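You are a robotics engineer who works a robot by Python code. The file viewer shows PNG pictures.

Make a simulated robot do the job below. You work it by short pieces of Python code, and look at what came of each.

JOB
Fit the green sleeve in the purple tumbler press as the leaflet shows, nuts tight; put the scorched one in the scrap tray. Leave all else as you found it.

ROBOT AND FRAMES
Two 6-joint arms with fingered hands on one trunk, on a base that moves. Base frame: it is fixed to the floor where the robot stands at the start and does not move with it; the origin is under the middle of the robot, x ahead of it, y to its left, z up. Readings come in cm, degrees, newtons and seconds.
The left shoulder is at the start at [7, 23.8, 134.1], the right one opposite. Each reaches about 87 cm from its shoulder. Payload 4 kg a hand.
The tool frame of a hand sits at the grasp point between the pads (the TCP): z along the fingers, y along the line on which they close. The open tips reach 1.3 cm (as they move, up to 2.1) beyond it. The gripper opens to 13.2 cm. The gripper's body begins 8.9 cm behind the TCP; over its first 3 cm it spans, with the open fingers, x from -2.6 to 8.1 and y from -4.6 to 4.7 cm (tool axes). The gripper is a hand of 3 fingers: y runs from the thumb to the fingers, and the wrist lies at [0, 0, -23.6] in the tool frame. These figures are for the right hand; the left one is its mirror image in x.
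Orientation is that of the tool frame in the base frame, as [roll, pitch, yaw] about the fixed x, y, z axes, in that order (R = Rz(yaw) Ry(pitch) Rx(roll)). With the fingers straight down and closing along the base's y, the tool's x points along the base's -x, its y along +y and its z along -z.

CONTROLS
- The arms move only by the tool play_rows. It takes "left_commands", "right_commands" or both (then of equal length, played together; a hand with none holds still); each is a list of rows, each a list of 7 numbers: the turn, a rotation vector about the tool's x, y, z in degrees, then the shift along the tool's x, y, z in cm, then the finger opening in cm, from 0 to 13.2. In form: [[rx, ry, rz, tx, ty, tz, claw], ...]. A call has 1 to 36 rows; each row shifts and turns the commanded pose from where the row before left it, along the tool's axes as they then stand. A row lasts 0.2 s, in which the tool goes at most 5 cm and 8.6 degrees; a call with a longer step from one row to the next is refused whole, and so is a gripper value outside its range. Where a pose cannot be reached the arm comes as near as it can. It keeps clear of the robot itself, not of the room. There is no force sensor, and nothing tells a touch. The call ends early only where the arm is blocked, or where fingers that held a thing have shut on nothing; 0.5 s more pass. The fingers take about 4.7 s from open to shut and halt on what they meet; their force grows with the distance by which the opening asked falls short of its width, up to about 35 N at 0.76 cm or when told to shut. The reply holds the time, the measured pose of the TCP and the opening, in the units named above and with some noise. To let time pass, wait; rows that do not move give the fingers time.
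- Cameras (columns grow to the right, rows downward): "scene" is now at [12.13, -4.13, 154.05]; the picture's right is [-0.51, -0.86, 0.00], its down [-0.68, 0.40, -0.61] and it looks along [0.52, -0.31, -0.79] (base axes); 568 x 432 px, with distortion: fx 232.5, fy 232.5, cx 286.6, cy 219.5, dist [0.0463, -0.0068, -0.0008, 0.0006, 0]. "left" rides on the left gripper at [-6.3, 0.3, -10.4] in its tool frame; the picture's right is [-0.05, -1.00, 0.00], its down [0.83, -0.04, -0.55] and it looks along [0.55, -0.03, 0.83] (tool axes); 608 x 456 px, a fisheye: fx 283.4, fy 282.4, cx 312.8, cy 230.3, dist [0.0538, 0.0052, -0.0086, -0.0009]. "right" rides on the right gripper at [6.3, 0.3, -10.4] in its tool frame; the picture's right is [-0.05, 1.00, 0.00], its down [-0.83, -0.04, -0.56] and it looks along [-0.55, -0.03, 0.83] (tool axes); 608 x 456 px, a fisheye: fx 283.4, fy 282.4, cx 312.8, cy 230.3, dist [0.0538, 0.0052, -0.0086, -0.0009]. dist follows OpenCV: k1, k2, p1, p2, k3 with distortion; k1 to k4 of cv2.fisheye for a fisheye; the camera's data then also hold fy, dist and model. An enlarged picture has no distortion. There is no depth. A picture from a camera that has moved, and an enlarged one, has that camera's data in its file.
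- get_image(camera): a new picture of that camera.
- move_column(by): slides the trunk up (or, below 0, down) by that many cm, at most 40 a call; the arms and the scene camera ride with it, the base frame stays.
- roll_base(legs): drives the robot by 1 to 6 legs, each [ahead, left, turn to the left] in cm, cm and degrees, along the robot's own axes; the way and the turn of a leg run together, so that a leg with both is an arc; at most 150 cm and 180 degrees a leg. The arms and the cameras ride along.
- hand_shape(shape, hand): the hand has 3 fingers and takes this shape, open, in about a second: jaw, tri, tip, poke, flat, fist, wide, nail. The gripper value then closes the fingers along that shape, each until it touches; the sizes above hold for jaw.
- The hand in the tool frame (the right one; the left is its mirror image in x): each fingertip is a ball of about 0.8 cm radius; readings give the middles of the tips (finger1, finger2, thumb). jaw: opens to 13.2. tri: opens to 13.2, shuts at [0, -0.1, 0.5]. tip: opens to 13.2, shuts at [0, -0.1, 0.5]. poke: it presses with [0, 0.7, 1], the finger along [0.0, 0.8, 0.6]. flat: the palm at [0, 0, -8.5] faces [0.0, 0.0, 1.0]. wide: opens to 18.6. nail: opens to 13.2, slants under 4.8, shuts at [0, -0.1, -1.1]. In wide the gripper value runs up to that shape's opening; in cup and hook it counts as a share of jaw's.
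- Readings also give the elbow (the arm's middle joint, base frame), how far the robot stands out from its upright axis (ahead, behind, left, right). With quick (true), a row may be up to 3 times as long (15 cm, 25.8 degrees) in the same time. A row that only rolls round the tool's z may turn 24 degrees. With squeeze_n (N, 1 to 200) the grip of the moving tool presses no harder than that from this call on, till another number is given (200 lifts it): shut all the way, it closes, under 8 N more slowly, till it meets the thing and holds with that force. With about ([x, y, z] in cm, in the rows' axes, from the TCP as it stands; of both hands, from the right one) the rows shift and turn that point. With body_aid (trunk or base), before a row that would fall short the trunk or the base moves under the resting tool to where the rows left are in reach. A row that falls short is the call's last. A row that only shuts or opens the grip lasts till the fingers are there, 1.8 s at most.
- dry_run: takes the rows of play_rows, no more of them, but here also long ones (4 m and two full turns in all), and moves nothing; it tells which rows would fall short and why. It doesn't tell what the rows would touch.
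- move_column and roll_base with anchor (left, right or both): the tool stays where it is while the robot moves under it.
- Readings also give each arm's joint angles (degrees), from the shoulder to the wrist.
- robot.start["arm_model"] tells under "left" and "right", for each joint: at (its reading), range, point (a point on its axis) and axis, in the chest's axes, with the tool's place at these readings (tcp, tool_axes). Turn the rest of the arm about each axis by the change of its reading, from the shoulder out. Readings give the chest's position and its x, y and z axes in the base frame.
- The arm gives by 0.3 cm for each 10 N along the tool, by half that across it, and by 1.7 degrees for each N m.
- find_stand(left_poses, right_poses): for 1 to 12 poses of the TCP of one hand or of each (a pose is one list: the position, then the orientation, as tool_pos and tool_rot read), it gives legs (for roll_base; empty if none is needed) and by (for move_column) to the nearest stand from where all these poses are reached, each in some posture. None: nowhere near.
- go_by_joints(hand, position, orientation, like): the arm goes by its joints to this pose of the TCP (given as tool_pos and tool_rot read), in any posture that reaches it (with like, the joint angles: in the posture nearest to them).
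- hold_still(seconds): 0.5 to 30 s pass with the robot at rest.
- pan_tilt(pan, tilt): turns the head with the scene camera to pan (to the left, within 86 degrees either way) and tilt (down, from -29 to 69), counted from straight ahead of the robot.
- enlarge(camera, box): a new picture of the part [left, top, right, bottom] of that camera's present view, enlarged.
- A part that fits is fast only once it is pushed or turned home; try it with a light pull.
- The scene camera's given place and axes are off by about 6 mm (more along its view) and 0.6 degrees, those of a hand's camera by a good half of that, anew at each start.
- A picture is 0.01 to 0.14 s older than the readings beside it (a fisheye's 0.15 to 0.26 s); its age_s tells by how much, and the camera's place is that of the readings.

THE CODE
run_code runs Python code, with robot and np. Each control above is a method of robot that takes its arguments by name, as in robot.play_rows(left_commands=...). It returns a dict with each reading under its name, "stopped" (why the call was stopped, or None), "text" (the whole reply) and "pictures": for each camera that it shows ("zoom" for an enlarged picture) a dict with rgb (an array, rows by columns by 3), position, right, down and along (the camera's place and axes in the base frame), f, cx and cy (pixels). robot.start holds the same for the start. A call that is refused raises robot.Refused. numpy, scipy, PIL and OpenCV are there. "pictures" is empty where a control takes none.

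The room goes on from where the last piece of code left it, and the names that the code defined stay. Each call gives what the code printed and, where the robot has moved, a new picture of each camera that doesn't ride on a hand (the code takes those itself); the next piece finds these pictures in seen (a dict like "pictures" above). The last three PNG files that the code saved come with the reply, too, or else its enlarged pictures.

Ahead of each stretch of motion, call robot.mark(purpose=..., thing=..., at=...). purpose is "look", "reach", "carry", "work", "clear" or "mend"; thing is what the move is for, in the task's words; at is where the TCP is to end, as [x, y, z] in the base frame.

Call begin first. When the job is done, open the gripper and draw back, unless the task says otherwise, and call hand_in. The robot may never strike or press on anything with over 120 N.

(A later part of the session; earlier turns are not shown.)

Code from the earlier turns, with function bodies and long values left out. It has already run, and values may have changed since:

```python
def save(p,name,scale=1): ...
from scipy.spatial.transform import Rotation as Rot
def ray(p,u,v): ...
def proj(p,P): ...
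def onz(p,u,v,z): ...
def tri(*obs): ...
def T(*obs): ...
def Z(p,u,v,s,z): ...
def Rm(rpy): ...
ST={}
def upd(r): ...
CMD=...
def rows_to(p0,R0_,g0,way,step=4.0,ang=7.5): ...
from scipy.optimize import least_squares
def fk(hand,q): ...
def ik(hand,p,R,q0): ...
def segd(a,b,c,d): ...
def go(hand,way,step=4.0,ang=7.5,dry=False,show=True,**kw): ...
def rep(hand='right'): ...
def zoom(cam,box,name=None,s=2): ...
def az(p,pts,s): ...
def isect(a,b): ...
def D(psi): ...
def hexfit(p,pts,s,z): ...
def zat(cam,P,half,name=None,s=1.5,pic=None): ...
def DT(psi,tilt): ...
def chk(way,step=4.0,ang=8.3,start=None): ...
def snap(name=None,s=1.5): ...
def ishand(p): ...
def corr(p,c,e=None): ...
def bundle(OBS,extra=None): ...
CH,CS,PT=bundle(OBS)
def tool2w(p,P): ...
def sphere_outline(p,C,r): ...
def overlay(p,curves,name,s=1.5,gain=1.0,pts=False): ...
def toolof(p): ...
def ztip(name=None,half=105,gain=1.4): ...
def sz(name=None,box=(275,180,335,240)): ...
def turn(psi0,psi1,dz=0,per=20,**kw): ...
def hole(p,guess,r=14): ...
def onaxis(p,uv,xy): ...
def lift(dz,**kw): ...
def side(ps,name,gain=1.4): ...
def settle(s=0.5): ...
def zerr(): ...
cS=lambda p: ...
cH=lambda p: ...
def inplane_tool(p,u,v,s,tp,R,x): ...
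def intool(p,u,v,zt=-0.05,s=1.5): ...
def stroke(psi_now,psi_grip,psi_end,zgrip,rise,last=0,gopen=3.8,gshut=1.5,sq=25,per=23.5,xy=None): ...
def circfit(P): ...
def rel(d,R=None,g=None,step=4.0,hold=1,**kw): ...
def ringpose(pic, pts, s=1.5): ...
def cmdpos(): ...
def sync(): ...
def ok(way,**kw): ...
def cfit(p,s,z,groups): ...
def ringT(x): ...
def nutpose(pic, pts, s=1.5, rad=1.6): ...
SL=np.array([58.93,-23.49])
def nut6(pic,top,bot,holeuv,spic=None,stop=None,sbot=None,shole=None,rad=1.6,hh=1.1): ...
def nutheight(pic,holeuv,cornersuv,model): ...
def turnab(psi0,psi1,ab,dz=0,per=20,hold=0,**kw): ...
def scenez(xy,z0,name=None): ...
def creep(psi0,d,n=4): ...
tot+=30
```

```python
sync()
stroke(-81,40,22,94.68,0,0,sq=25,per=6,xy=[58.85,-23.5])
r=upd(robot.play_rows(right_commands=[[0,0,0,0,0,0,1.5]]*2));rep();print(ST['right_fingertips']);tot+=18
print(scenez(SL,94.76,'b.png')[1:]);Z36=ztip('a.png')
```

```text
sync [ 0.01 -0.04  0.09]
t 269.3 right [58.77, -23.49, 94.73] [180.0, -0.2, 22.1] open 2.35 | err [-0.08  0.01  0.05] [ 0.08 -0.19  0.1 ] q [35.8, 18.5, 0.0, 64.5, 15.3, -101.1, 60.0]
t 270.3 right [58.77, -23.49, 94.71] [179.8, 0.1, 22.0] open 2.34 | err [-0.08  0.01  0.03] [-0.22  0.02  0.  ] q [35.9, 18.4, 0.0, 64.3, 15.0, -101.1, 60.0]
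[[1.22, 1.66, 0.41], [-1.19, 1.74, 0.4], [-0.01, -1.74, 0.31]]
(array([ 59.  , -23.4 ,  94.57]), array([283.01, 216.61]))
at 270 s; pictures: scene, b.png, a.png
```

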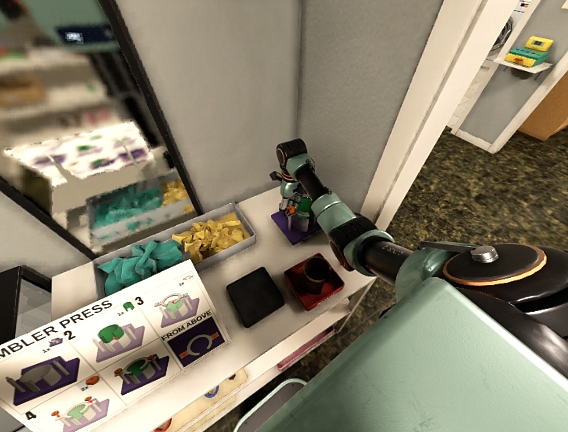

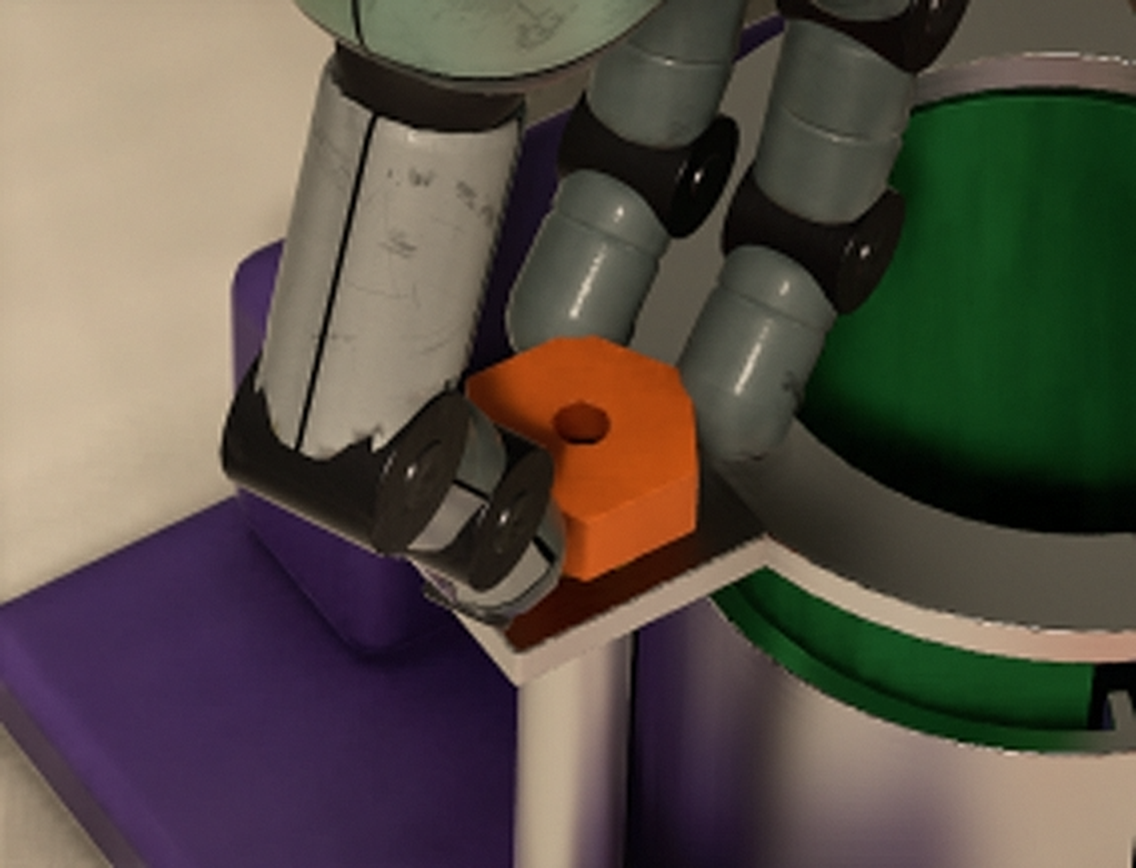

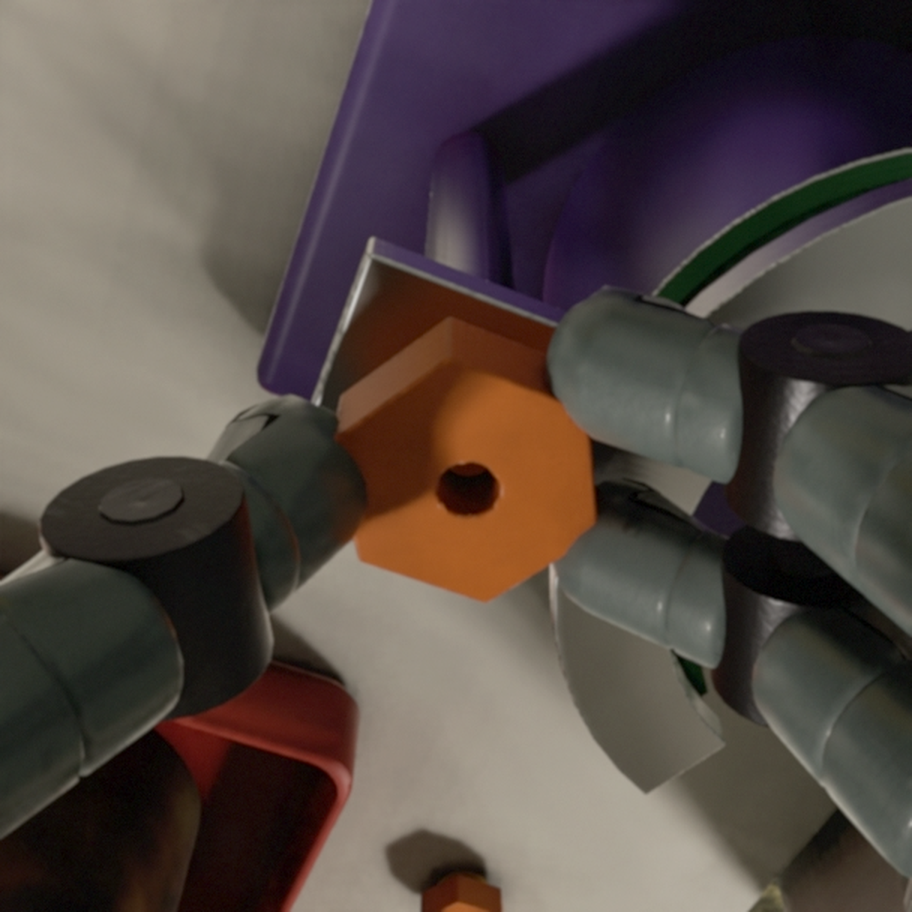

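```python
creep(22,20,4);tot+=20
print(scenez(SL,94.76,'b.png')[1:]);Z37=ztip('a.png')
```

```text
t 271.7 right [58.75, -23.48, 94.7] [180.0, -0.2, 2.3] open 2.33 | err [-0.1   0.02  0.02] [ 0.01 -0.2   0.3 ] q [35.9, 18.4, 0.0, 64.3, 15.1, -100.9, 79.7]
None [[1.24, 1.73, 0.39], [-1.23, 1.76, 0.4], [-0.01, -1.74, 0.31]]
(array([ 58.89, -23.54,  94.74]), array([289.63, 211.65]))
at 272 s; pictures: scene, b.png, a.png
```

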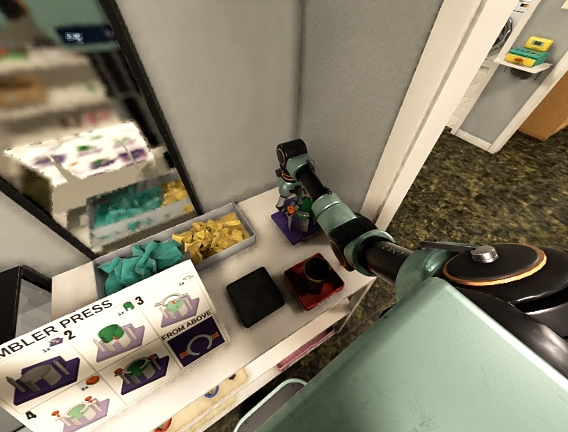

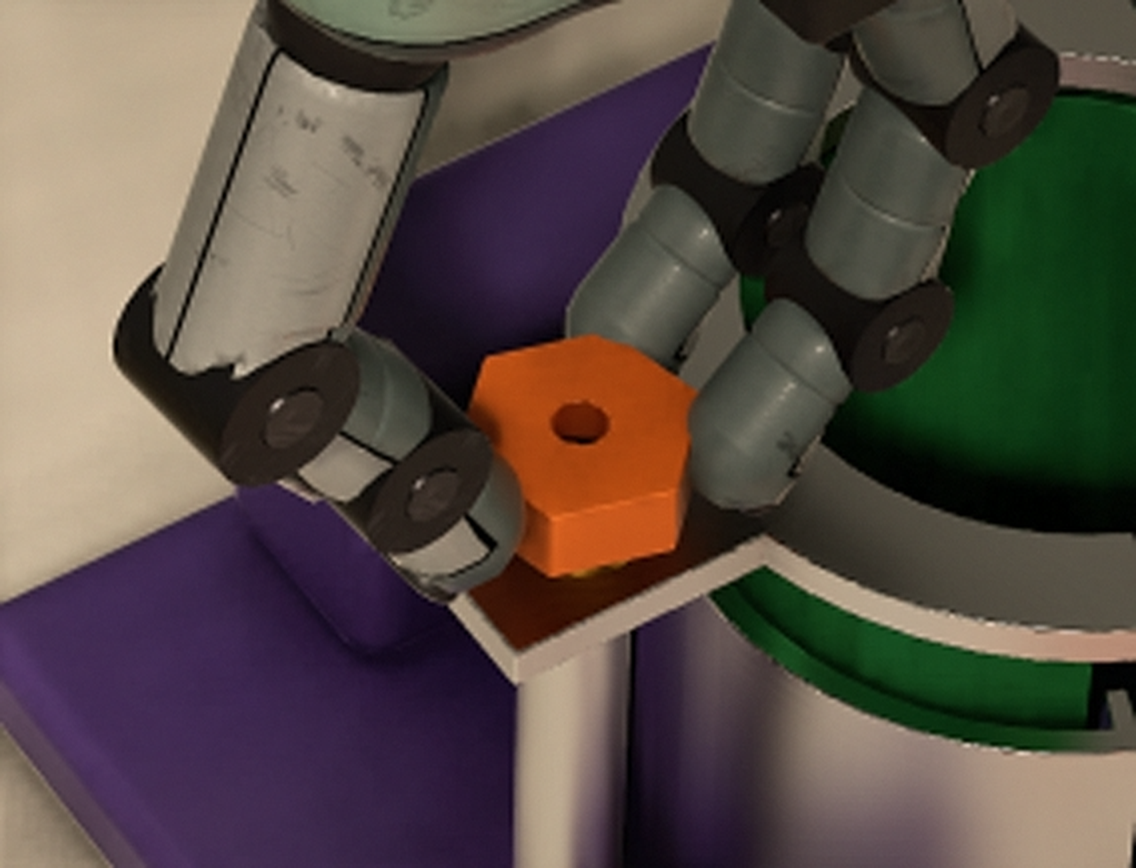

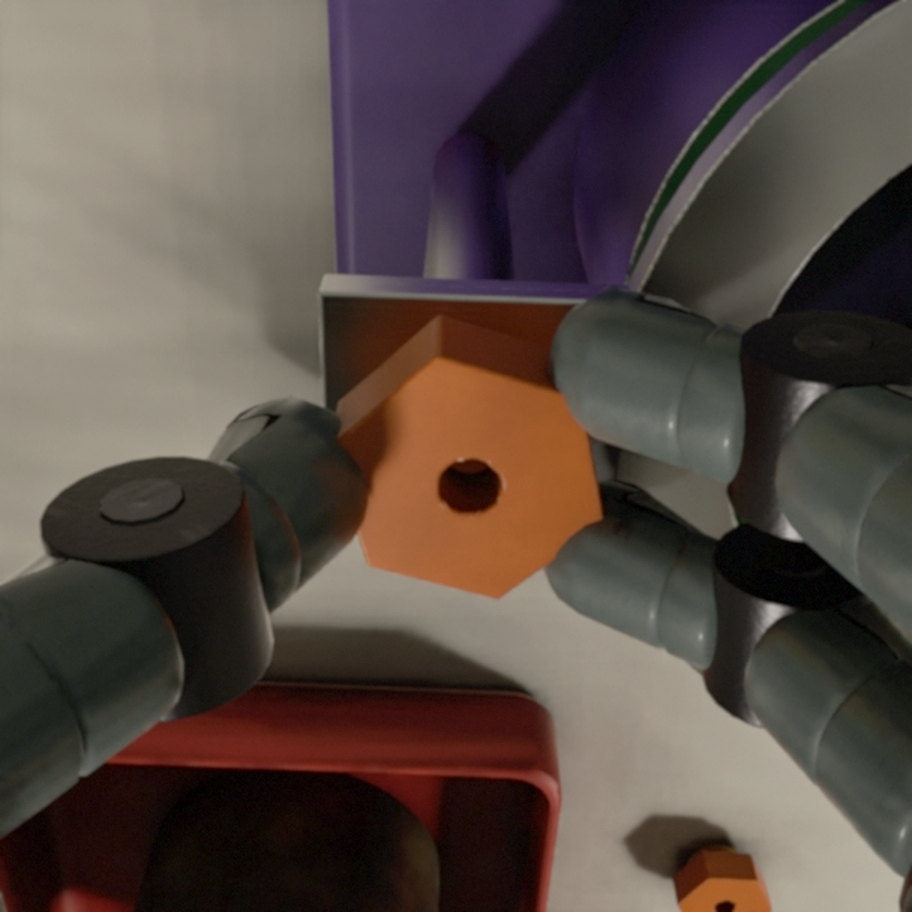

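```python
creep(2,15,3);tot+=15
print(scenez(SL,94.76,'b.png')[1:]);Z38=ztip('a.png')
```

```text
t 272.8 right [58.69, -23.46, 94.62] [179.9, -0.1, -12.7] open 2.29 | err [-0.16  0.04 -0.06] [-0.12 -0.08  0.3 ] q [35.8, 18.4, 0.0, 64.4, 15.2, -101.0, 94.7]
None [[1.24, 1.73, 0.39], [-1.19, 1.55, 0.37], [-0.01, -1.74, 0.31]]
(array([ 58.9 , -23.52,  94.74]), array([289.55, 211.31]))
at 273 s; pictures: scene, b.png, a.png
```

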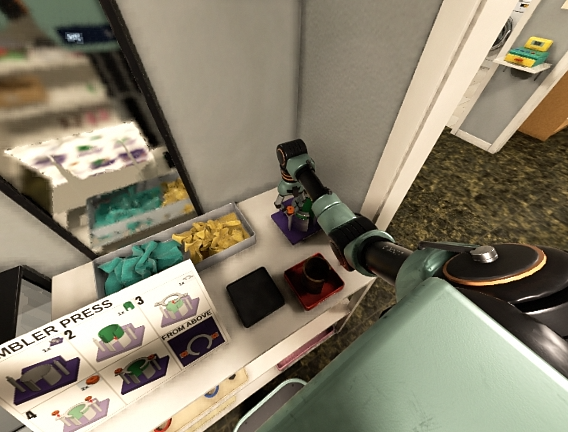

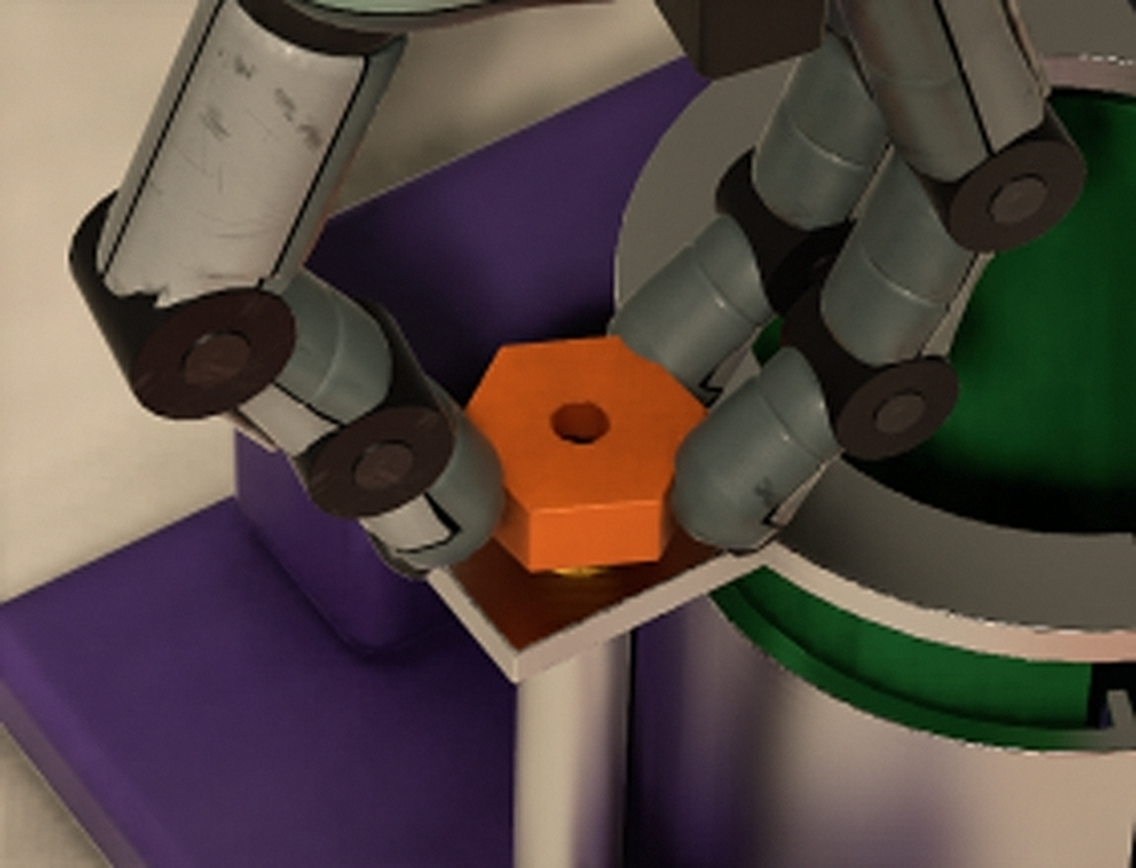

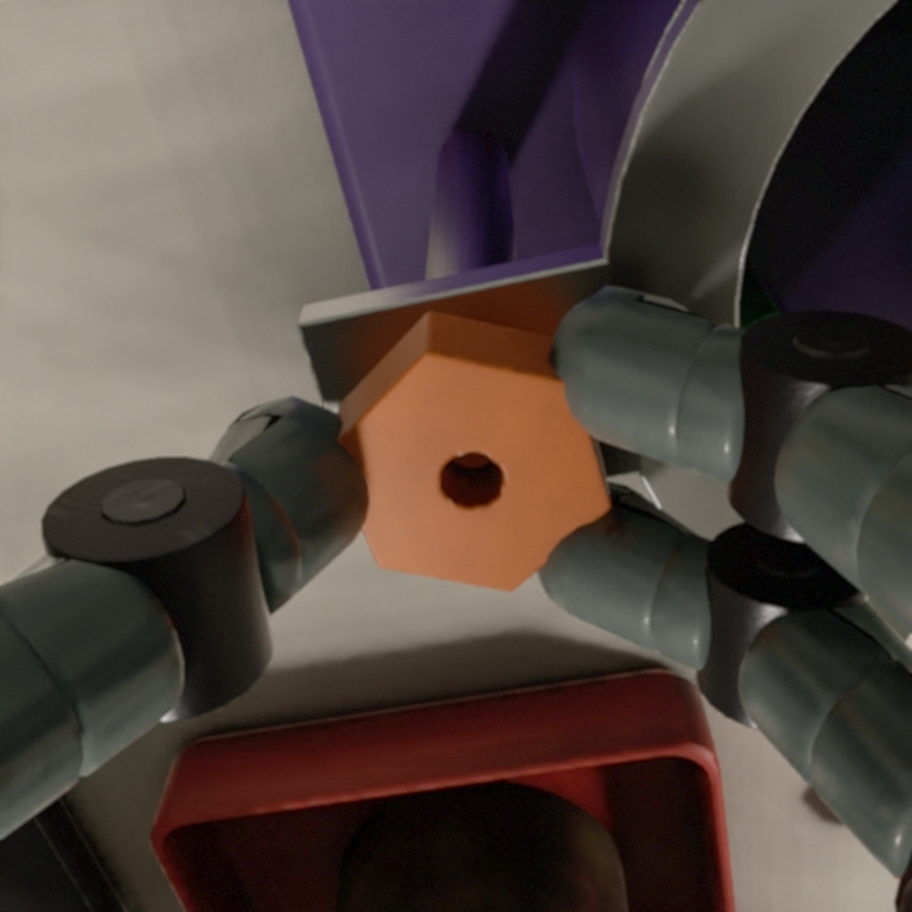

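```python
robot.mark(purpose='clear',thing='left nut',at=[*SL,97.3])
go('right',[(CMD['right'][0],None,3.9)])
assert ST['right_opening']>3.5
sync();p=CMD['right'][0].copy()
PR2=np.array([35.58,-31.6])
robot.mark(purpose='reach',thing='right nut',at=[*PR2,81.65])
way=[([p[0],p[1],97.3],None,None,1.3),([46,-30.5,96.5],D(30),None,3),([PR2[0],PR2[1]-.3,90],D(75),None,2.5),([*PR2,84.2],D(86),None,2),([*PR2,83.4],None,None,.4)]+[([*PR2,83.4],None)]*3
ok(way);go('right',way,ang=8.3)
Z39=ztip('a.png');print(Z39['tp']);S_39=sz('b.png')
```

```text
t 274.0 right [58.77, -23.3, 94.63] [-180.0, -0.1, -13.1] open 3.88 | err [-0.08  0.2  -0.05] [-0.02 -0.1  -0.1 ] q [35.9, 18.5, 0.0, 64.3, 15.2, -101.0, 95.2]
sync [-0.05 -0.02 -0.01]
t 278.7 right [35.6, -31.51, 83.39] [-180.0, 0.2, 85.8] open 3.86 | err [ 0.02  0.09 -0.01] [-0.2   0.01 -0.2 ] q [-13.6, 44.7, 0.0, 93.7, 44.0, -78.9, 7.0]
[ 35.6  -31.42  83.4 ]
at 279 s; pictures: scene, a.png, b.png
```

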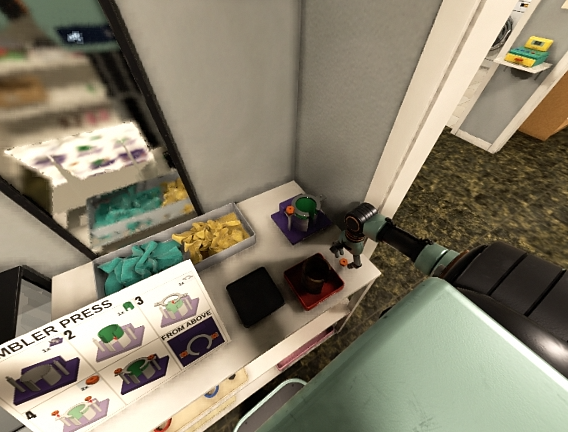

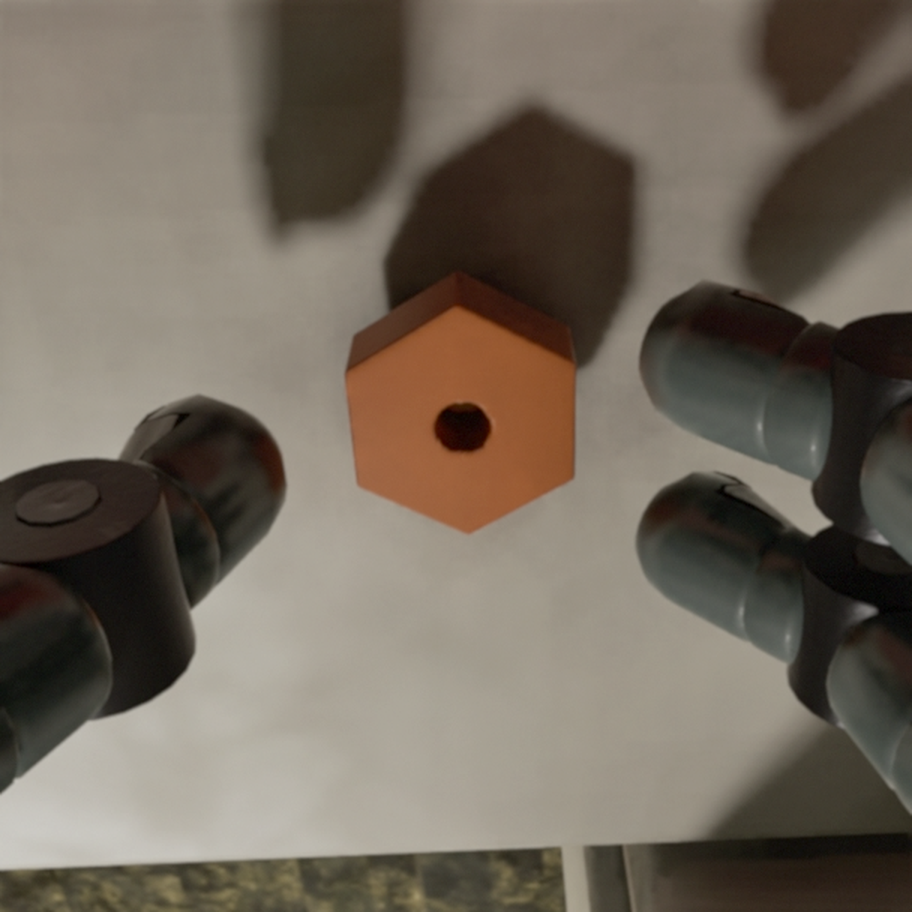

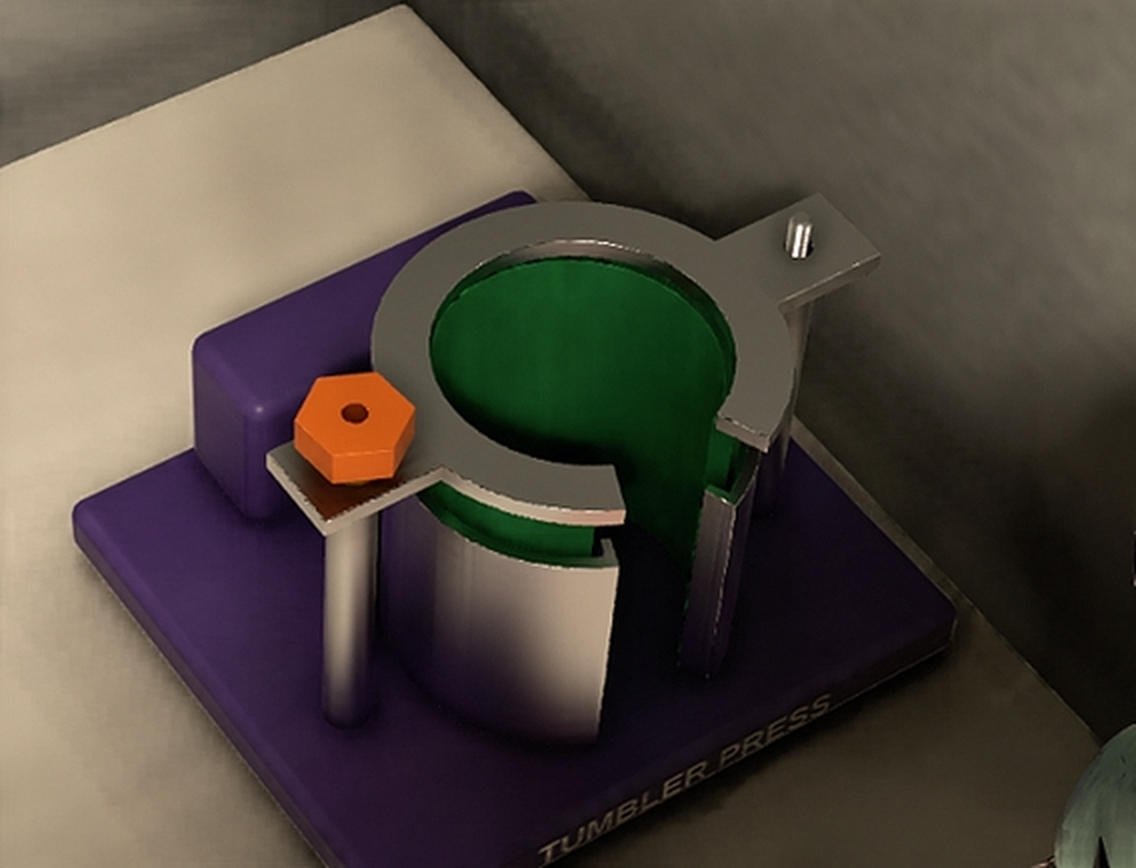

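```python
x=nutpose(Z39,[(458,305),(576,367),(574,477),(470,534),(357,484),(345,373)])
v=intool(Z39,462,427,1.75);print(v)
d=CMD['right'][1].apply([(v[0]+x[0])/2+0.1,v[1]-0.03,0]);print(d)
rel([d[0],d[1],-1.66],step=.57,hold=2)
rel([0,0,0],g=1.5,hold=1,squeeze_n=18)
Z40=ztip('a.png');print(Z40['tp'],ST['right_fingertips'])
f=np.array(ST['right_fingertips']);assert abs(f[0,1]-f[1,1])<0.35 and ST['right_opening']>2.1
SR=np.array([58.3,-37.97])
robot.mark(purpose='carry',thing='right nut',at=[*SR,95.2])
p=CMD['right'][0].copy()
way=[(p+[0,0,1.6],None,None,.8),([37,-32,92],D(100),None,2.6),([48,-33.5,97.6],D(135),None,2.6),([*SR,97.4],D(165),None,2),([*SR,96.35],None,None,.35)]+[([*SR,96.35],None)]*3
ok(way);go('right',way,ang=8.3)
Z41=ztip('b.png');print(Z41['tp'],ST['right_fingertips']);S_41=zat('scene',[*SR,95],14,'c.png',s=2)
```

```text
nut in tool [-0.22  0.    1.85  0.38] rms 0.9
[-0.16 -0.01  1.75]
[-0.05 -0.09 -0.  ]
t 279.8 right [35.46, -31.45, 81.76] [-180.0, 0.1, 85.8] open 3.86 | err [-0.07  0.24  0.02] [-0.1   0.01 -0.2 ] q [-12.7, 42.3, 0.0, 90.8, 42.1, -77.7, 4.9]
t 281.0 right [35.45, -31.47, 81.77] [-180.0, 0.2, 85.7] open 2.35 | err [-0.08  0.22  0.03] [-0.2   0.01 -0.3 ] q [-12.7, 42.4, 0.0, 90.9, 42.1, -77.7, 5.0]
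[ 35.46 -31.49  81.86] [[1.21, 1.86, 0.43], [-1.27, 1.75, 0.41], [0.04, -1.82, 0.26]]
t 285.7 right [58.39, -37.84, 96.44] [179.9, -0.2, 164.9] open 2.35 | err [0.09 0.13 0.09] [ 0.15  0.17 -0.1 ] q [47.3, 31.1, 0.0, 41.2, 20.8, -92.7, -97.8]
[ 58.33 -37.86  96.43] [[1.21, 1.86, 0.43], [-1.27, 1.75, 0.41], [0.04, -1.82, 0.26]]
at 286 s; pictures: scene, a.png, b.png, c.png
```

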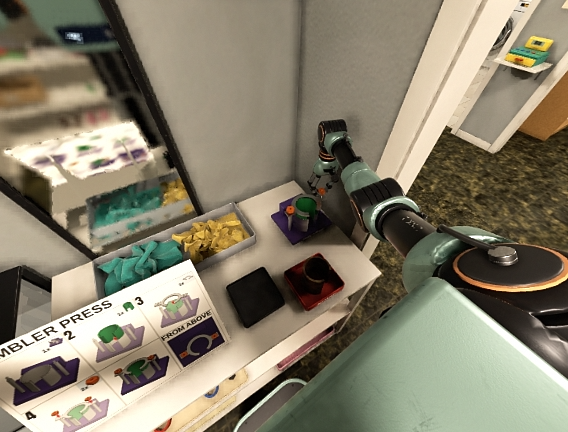

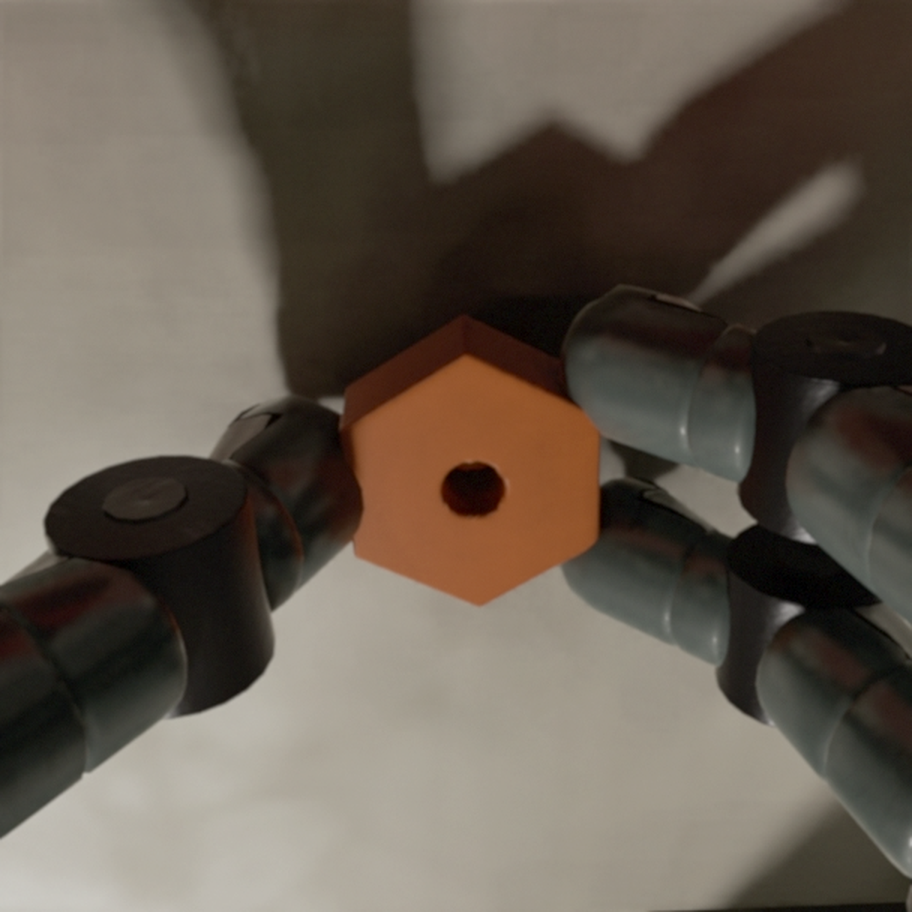

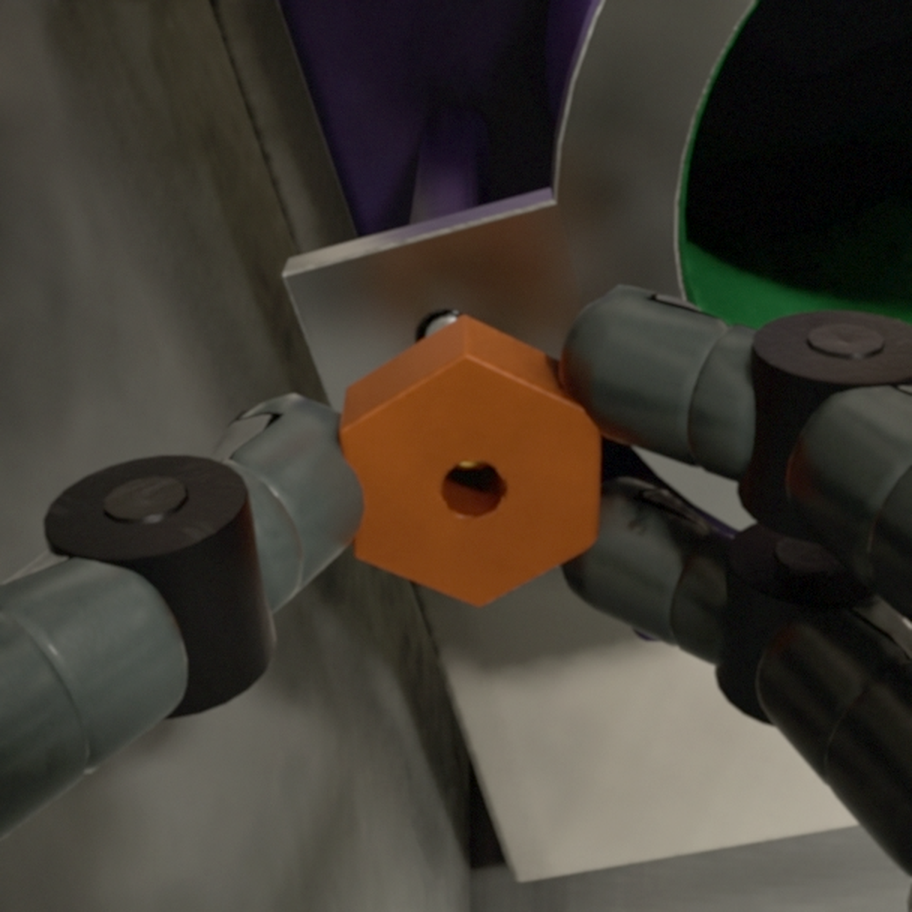

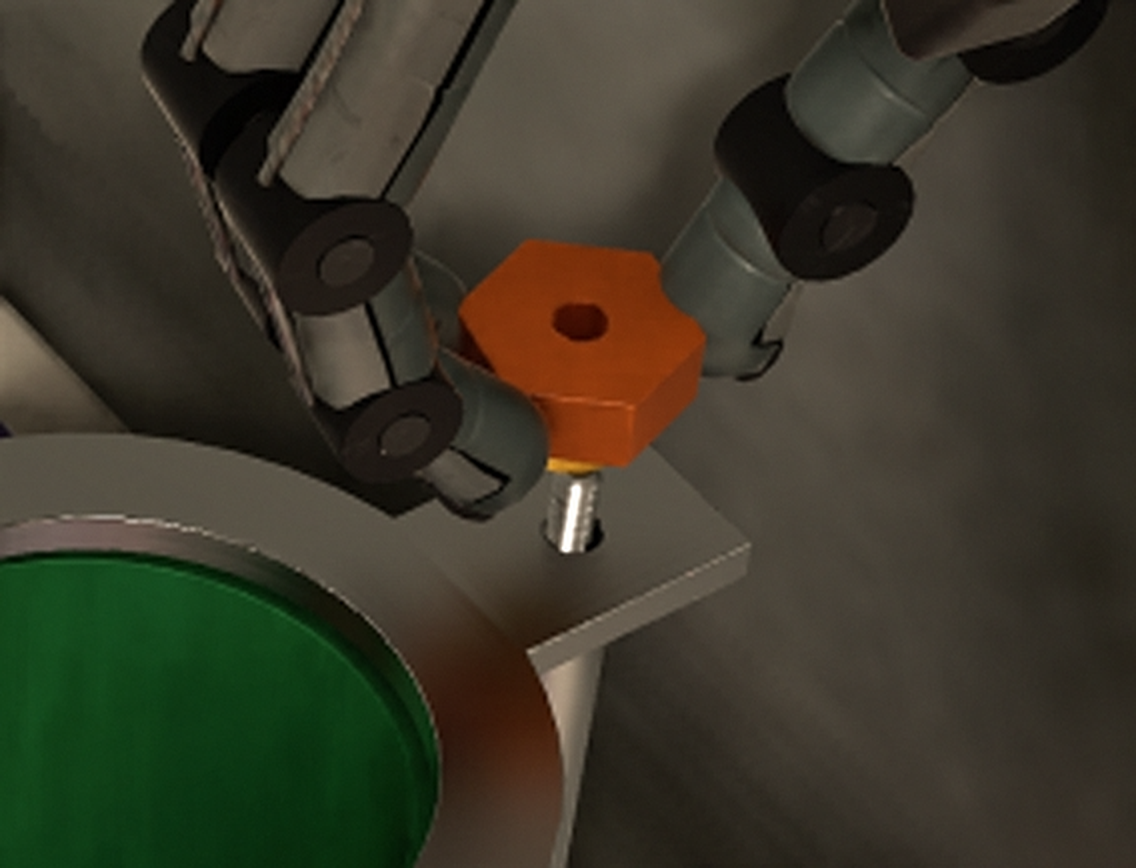

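```python
xn,top,bot=nut6(Z41,[(467,357),(602,425),(598,543),(479,606),(355,555),(340,433)],[(466,314),None,None,None,None,(346,387)],(474,489))
print('stud scene',Z(cS(S_41),570,536,2,93.05),'ring hole',Z(cS(S_41),573,534,2,93.05))
print('hand ring hole',Z(cH(Z41),445,335,1.5,93.05))
a=Z(cH(Z41),282,277,1.5,93.05);b=Z(cH(Z41),556,204,1.5,93.05);a2=Z(cS(S_41),750,543,2,93.05);b2=Z(cS(S_41),527,651,2,93.05);print(a,b,a2,b2)
off=(a+b-a2-b2)/2;st=Z(cS(S_41),570,536,2,93.05);print('stud in hand frame',st+off)
for z in (96.3,96.45,96.6): print(z,Z(cS(S_41),580,321,2,z)-st,Z(cH(Z41),474,489,1.5,z)-st-off)
```

```text
nut in tool [-0.02  0.15 -0.04  1.24  1.95  0.25  1.06] rms 0.77 top [ 58.39 -37.73  96.47] bottom [ 58.32 -37.74  94.67]
stud scene [ 58.21 -37.94  93.05] ring hole [ 58.22 -37.99  93.05]
hand ring hole [ 57.92 -37.97  93.05]
[ 56.52 -39.73  93.05] [ 56.68 -36.1   93.05] [ 56.82 -39.75  93.05] [ 56.96 -36.17  93.05]
stud in hand frame [ 57.92 -37.89  93.05]
96.3 [ 0.55 -0.1   3.25] [0.54 0.14 3.25]
96.45 [0.44 0.02 3.4 ] [0.46 0.17 3.4 ]
96.6 [0.33 0.14 3.55] [0.37 0.2  3.55]
at 286 s; pictures: none, as the robot has not moved
```

```python
Z42=zoom('right',[200,0,600,400]);overlay(Z42,[np.array([PT[k] for k in ('nutL','tLi','tLo','tRi','tRo','eRf','tabB')])],'a.png',s=2,gain=1.4)
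R7=snap('b.png',2)
```

```text
at 286 s; pictures: a.png, b.png
```

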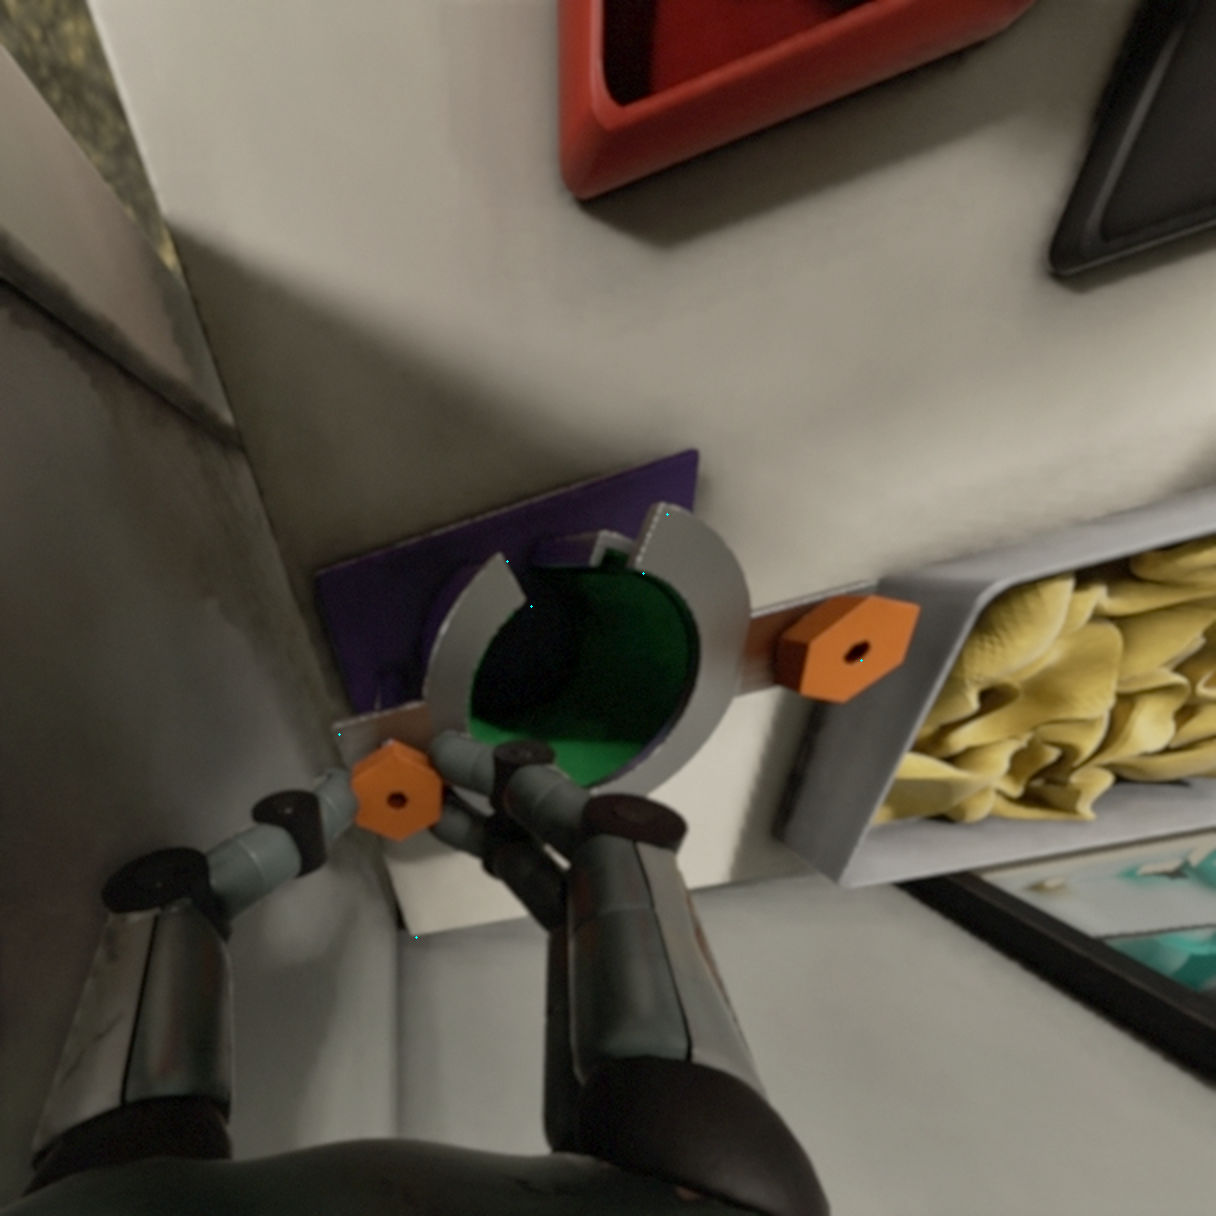

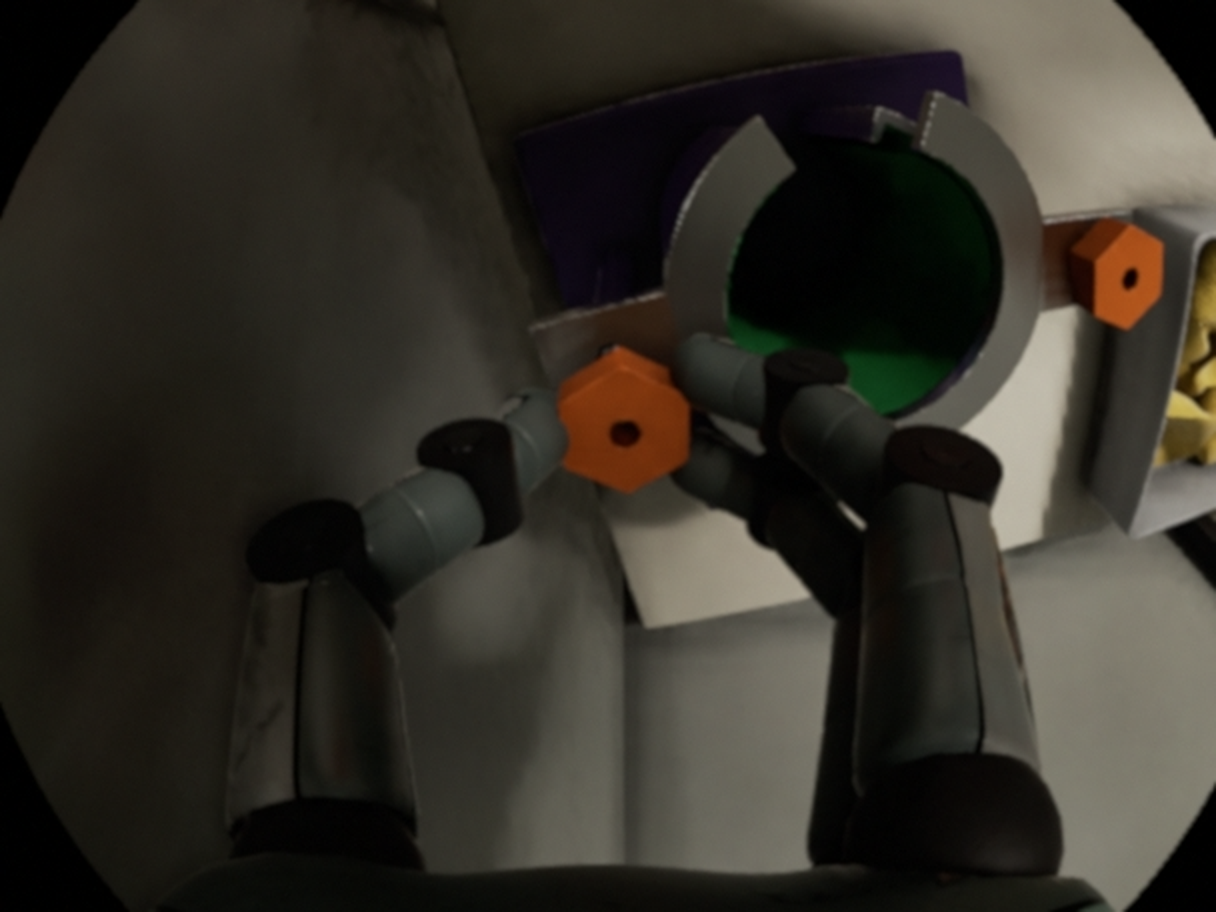

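```python
obs={'nutL':(856.5,653),'tLi':(642,566),'tLo':(666,504),'tRi':(526,598),'tRo':(502,552),'eRf':(333,727),'tabB':(412,935)}
pc=cH(Z42)
def f(x):
    q=dict(pc);q['position']=pc['position']+x[:3];A=Rot.from_rotvec(np.radians(x[3:6]))
    for k in ('right','down','along'): q[k]=A.apply(pc[k])
    r=[(proj(q,PT[k]+([x[6],x[7],0] if k[0]!='n' and k!='tabB' else 0))[0]-((np.array(v)+.5)/2-.5))/.5 for k,v in obs.items()]
    return np.concatenate(r+[x[3:6]/.15,x[6:8]/.06])
s=least_squares(f,np.zeros(8));print(s.x,np.sqrt(np.diag(np.linalg.inv(s.jac.T@s.jac))),s.fun)
print('nut top rel. stud',top+s.x[:3]-np.r_[PT['nutR'][:2],0])
print(cmdpos(),CMD['right'][0],ST['chest position'],ST['chest axes'])
```

```text
[ 0.31  0.08 -0.15 -0.05 -0.13 -0.03  0.06  0.08] [0.05 0.06 0.04 0.13 0.12 0.1  0.03 0.04] [ 0.91  0.66 -1.98 -0.98 -1.07  0.67  1.2  -0.33  0.98 -0.48  0.21  0.23 -0.44  0.72 -0.32 -0.89 -0.2   0.94  1.37]
nut top rel. stud [ 0.5   0.29 96.32]
[ 58.27 -37.91  96.33] [ 58.3  -37.97  96.35] [0.51, 15.6, 138.02] [[1.0, 0.0012, -0.0032], [-0.0012, 1.0, -0.0001], [0.0032, 0.0001, 1.0]]
at 286 s; pictures: scene
```

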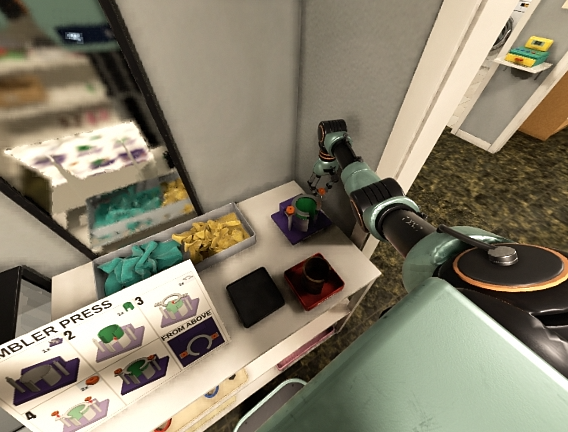

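```python
rel([-0.45,-0.1,-0.15],step=.25,hold=3)
Z43=ztip('b.png');print(Z43['tp'],ST['right_fingertips']);S_43=zat('scene',[*SR,95],14,'c.png',s=2)
```

```text
t 286.8 right [57.88, -37.96, 96.14] [179.9, -0.2, 164.9] open 2.35 | err [ 0.03  0.11 -0.06] [ 0.15  0.17 -0.1 ] q [45.9, 31.5, 0.0, 42.6, 21.6, -92.9, -97.6]
[ 58.   -37.93  96.18] [[1.21, 1.86, 0.43], [-1.27, 1.75, 0.41], [0.04, -1.82, 0.26]]
at 287 s; pictures: scene, b.png, c.png
```

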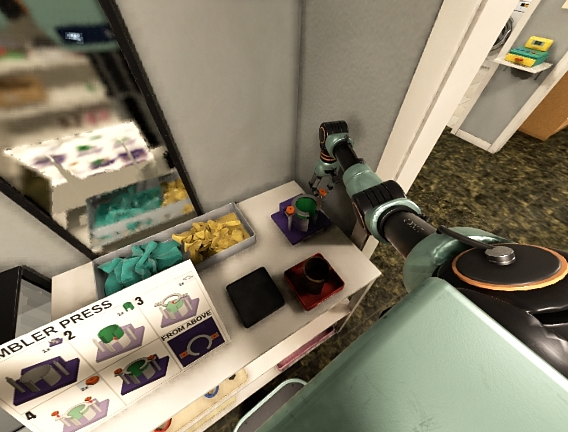

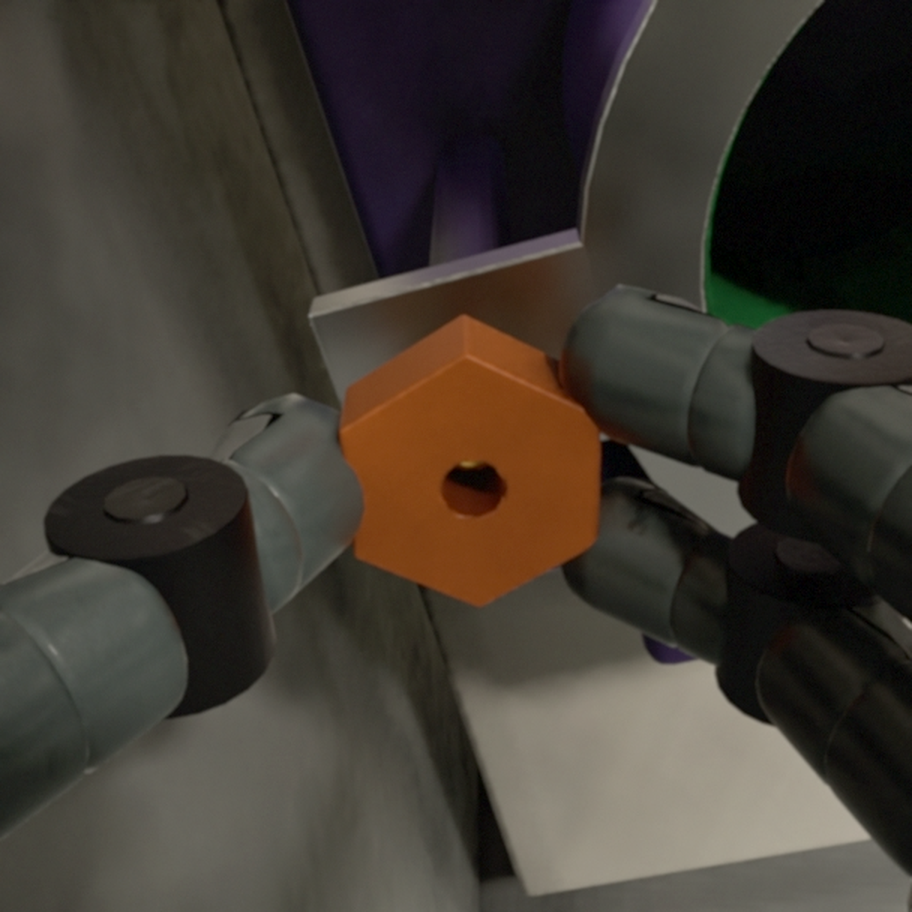

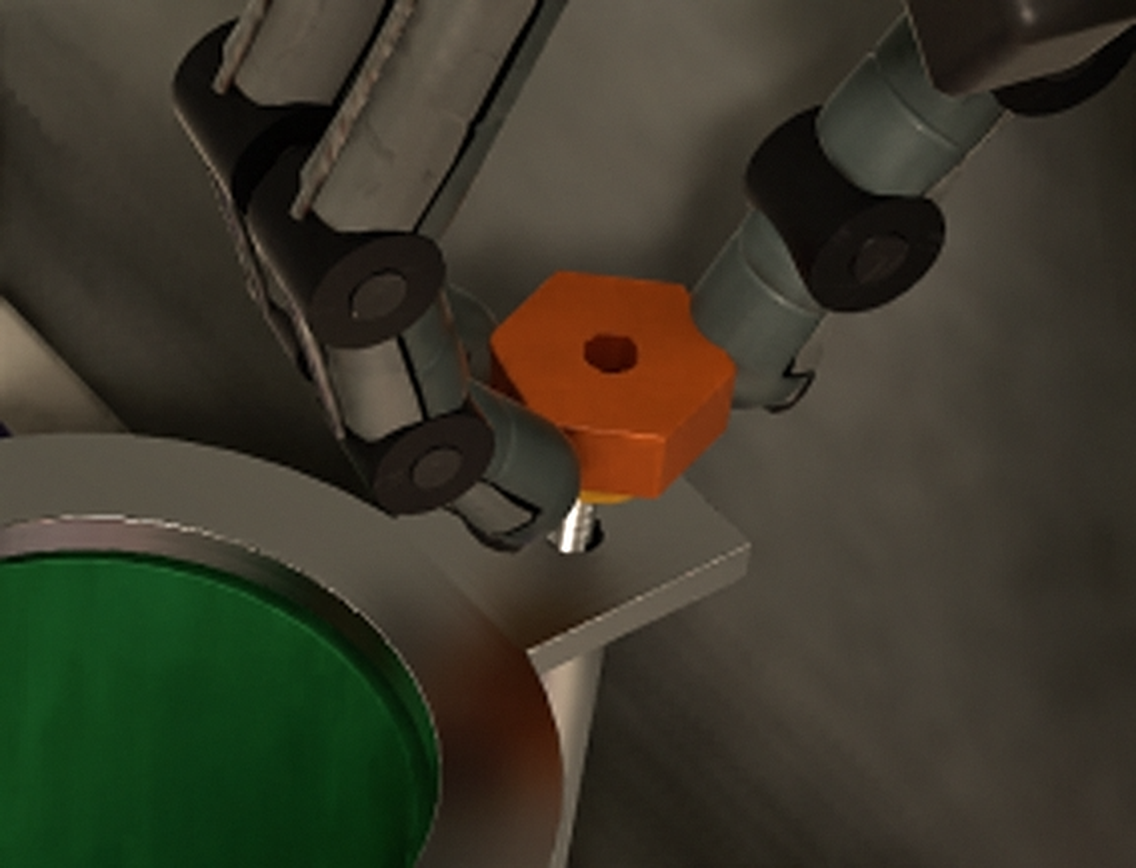

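```python
a=Z(cH(Z43),307,318,1.5,93.05);b=Z(cH(Z43),583,247,1.5,93.05);a2=Z(cS(S_43),750,543,2,93.05);b2=Z(cS(S_43),527,651,2,93.05);print(a,b,a2,b2)
off=(a+b-a2-b2)/2;st=Z(cS(S_43),570,536,2,93.05);print('stud in hand frame',st+off)
for z in (96.0,96.15,96.3): print(z,Z(cS(S_43),611,353,2,z)-st,Z(cH(Z43),474,489,1.5,z)-st-off)
```

```text
[ 56.72 -39.64  93.05] [ 56.89 -35.99  93.05] [ 56.83 -39.74  93.05] [ 56.97 -36.17  93.05]
stud in hand frame [ 58.12 -37.79  93.05]
96.0 [ 0.11 -0.29  2.95] [ 0.03 -0.03  2.95]
96.15 [ 0.   -0.17  3.1 ] [-0.05 -0.    3.1 ]
96.3 [-0.11 -0.05  3.25] [-0.13  0.02  3.25]
at 287 s; pictures: none, as the robot has not moved
```

```python
rel([0.02,0.04,-0.95],step=.16,hold=3)
Z44=ztip('b.png');print(Z44['tp'],ST['right_fingertips']);S_44=zat('scene',[*SR,95],14,'c.png',s=2)
```

```text
t 288.7 right [57.91, -37.95, 95.63] [-180.0, 0.1, 165.0] open 2.35 | err [0.04 0.08 0.38] [-0.03 -0.1  -0.  ] q [46.4, 31.2, 0.0, 40.9, 21.1, -91.4, -97.9]
[ 58.03 -37.91  95.66] [[1.15, 1.91, 0.35], [-1.25, 1.78, 0.37], [0.04, -1.82, 0.26]]
at 289 s; pictures: scene, b.png, c.png
```

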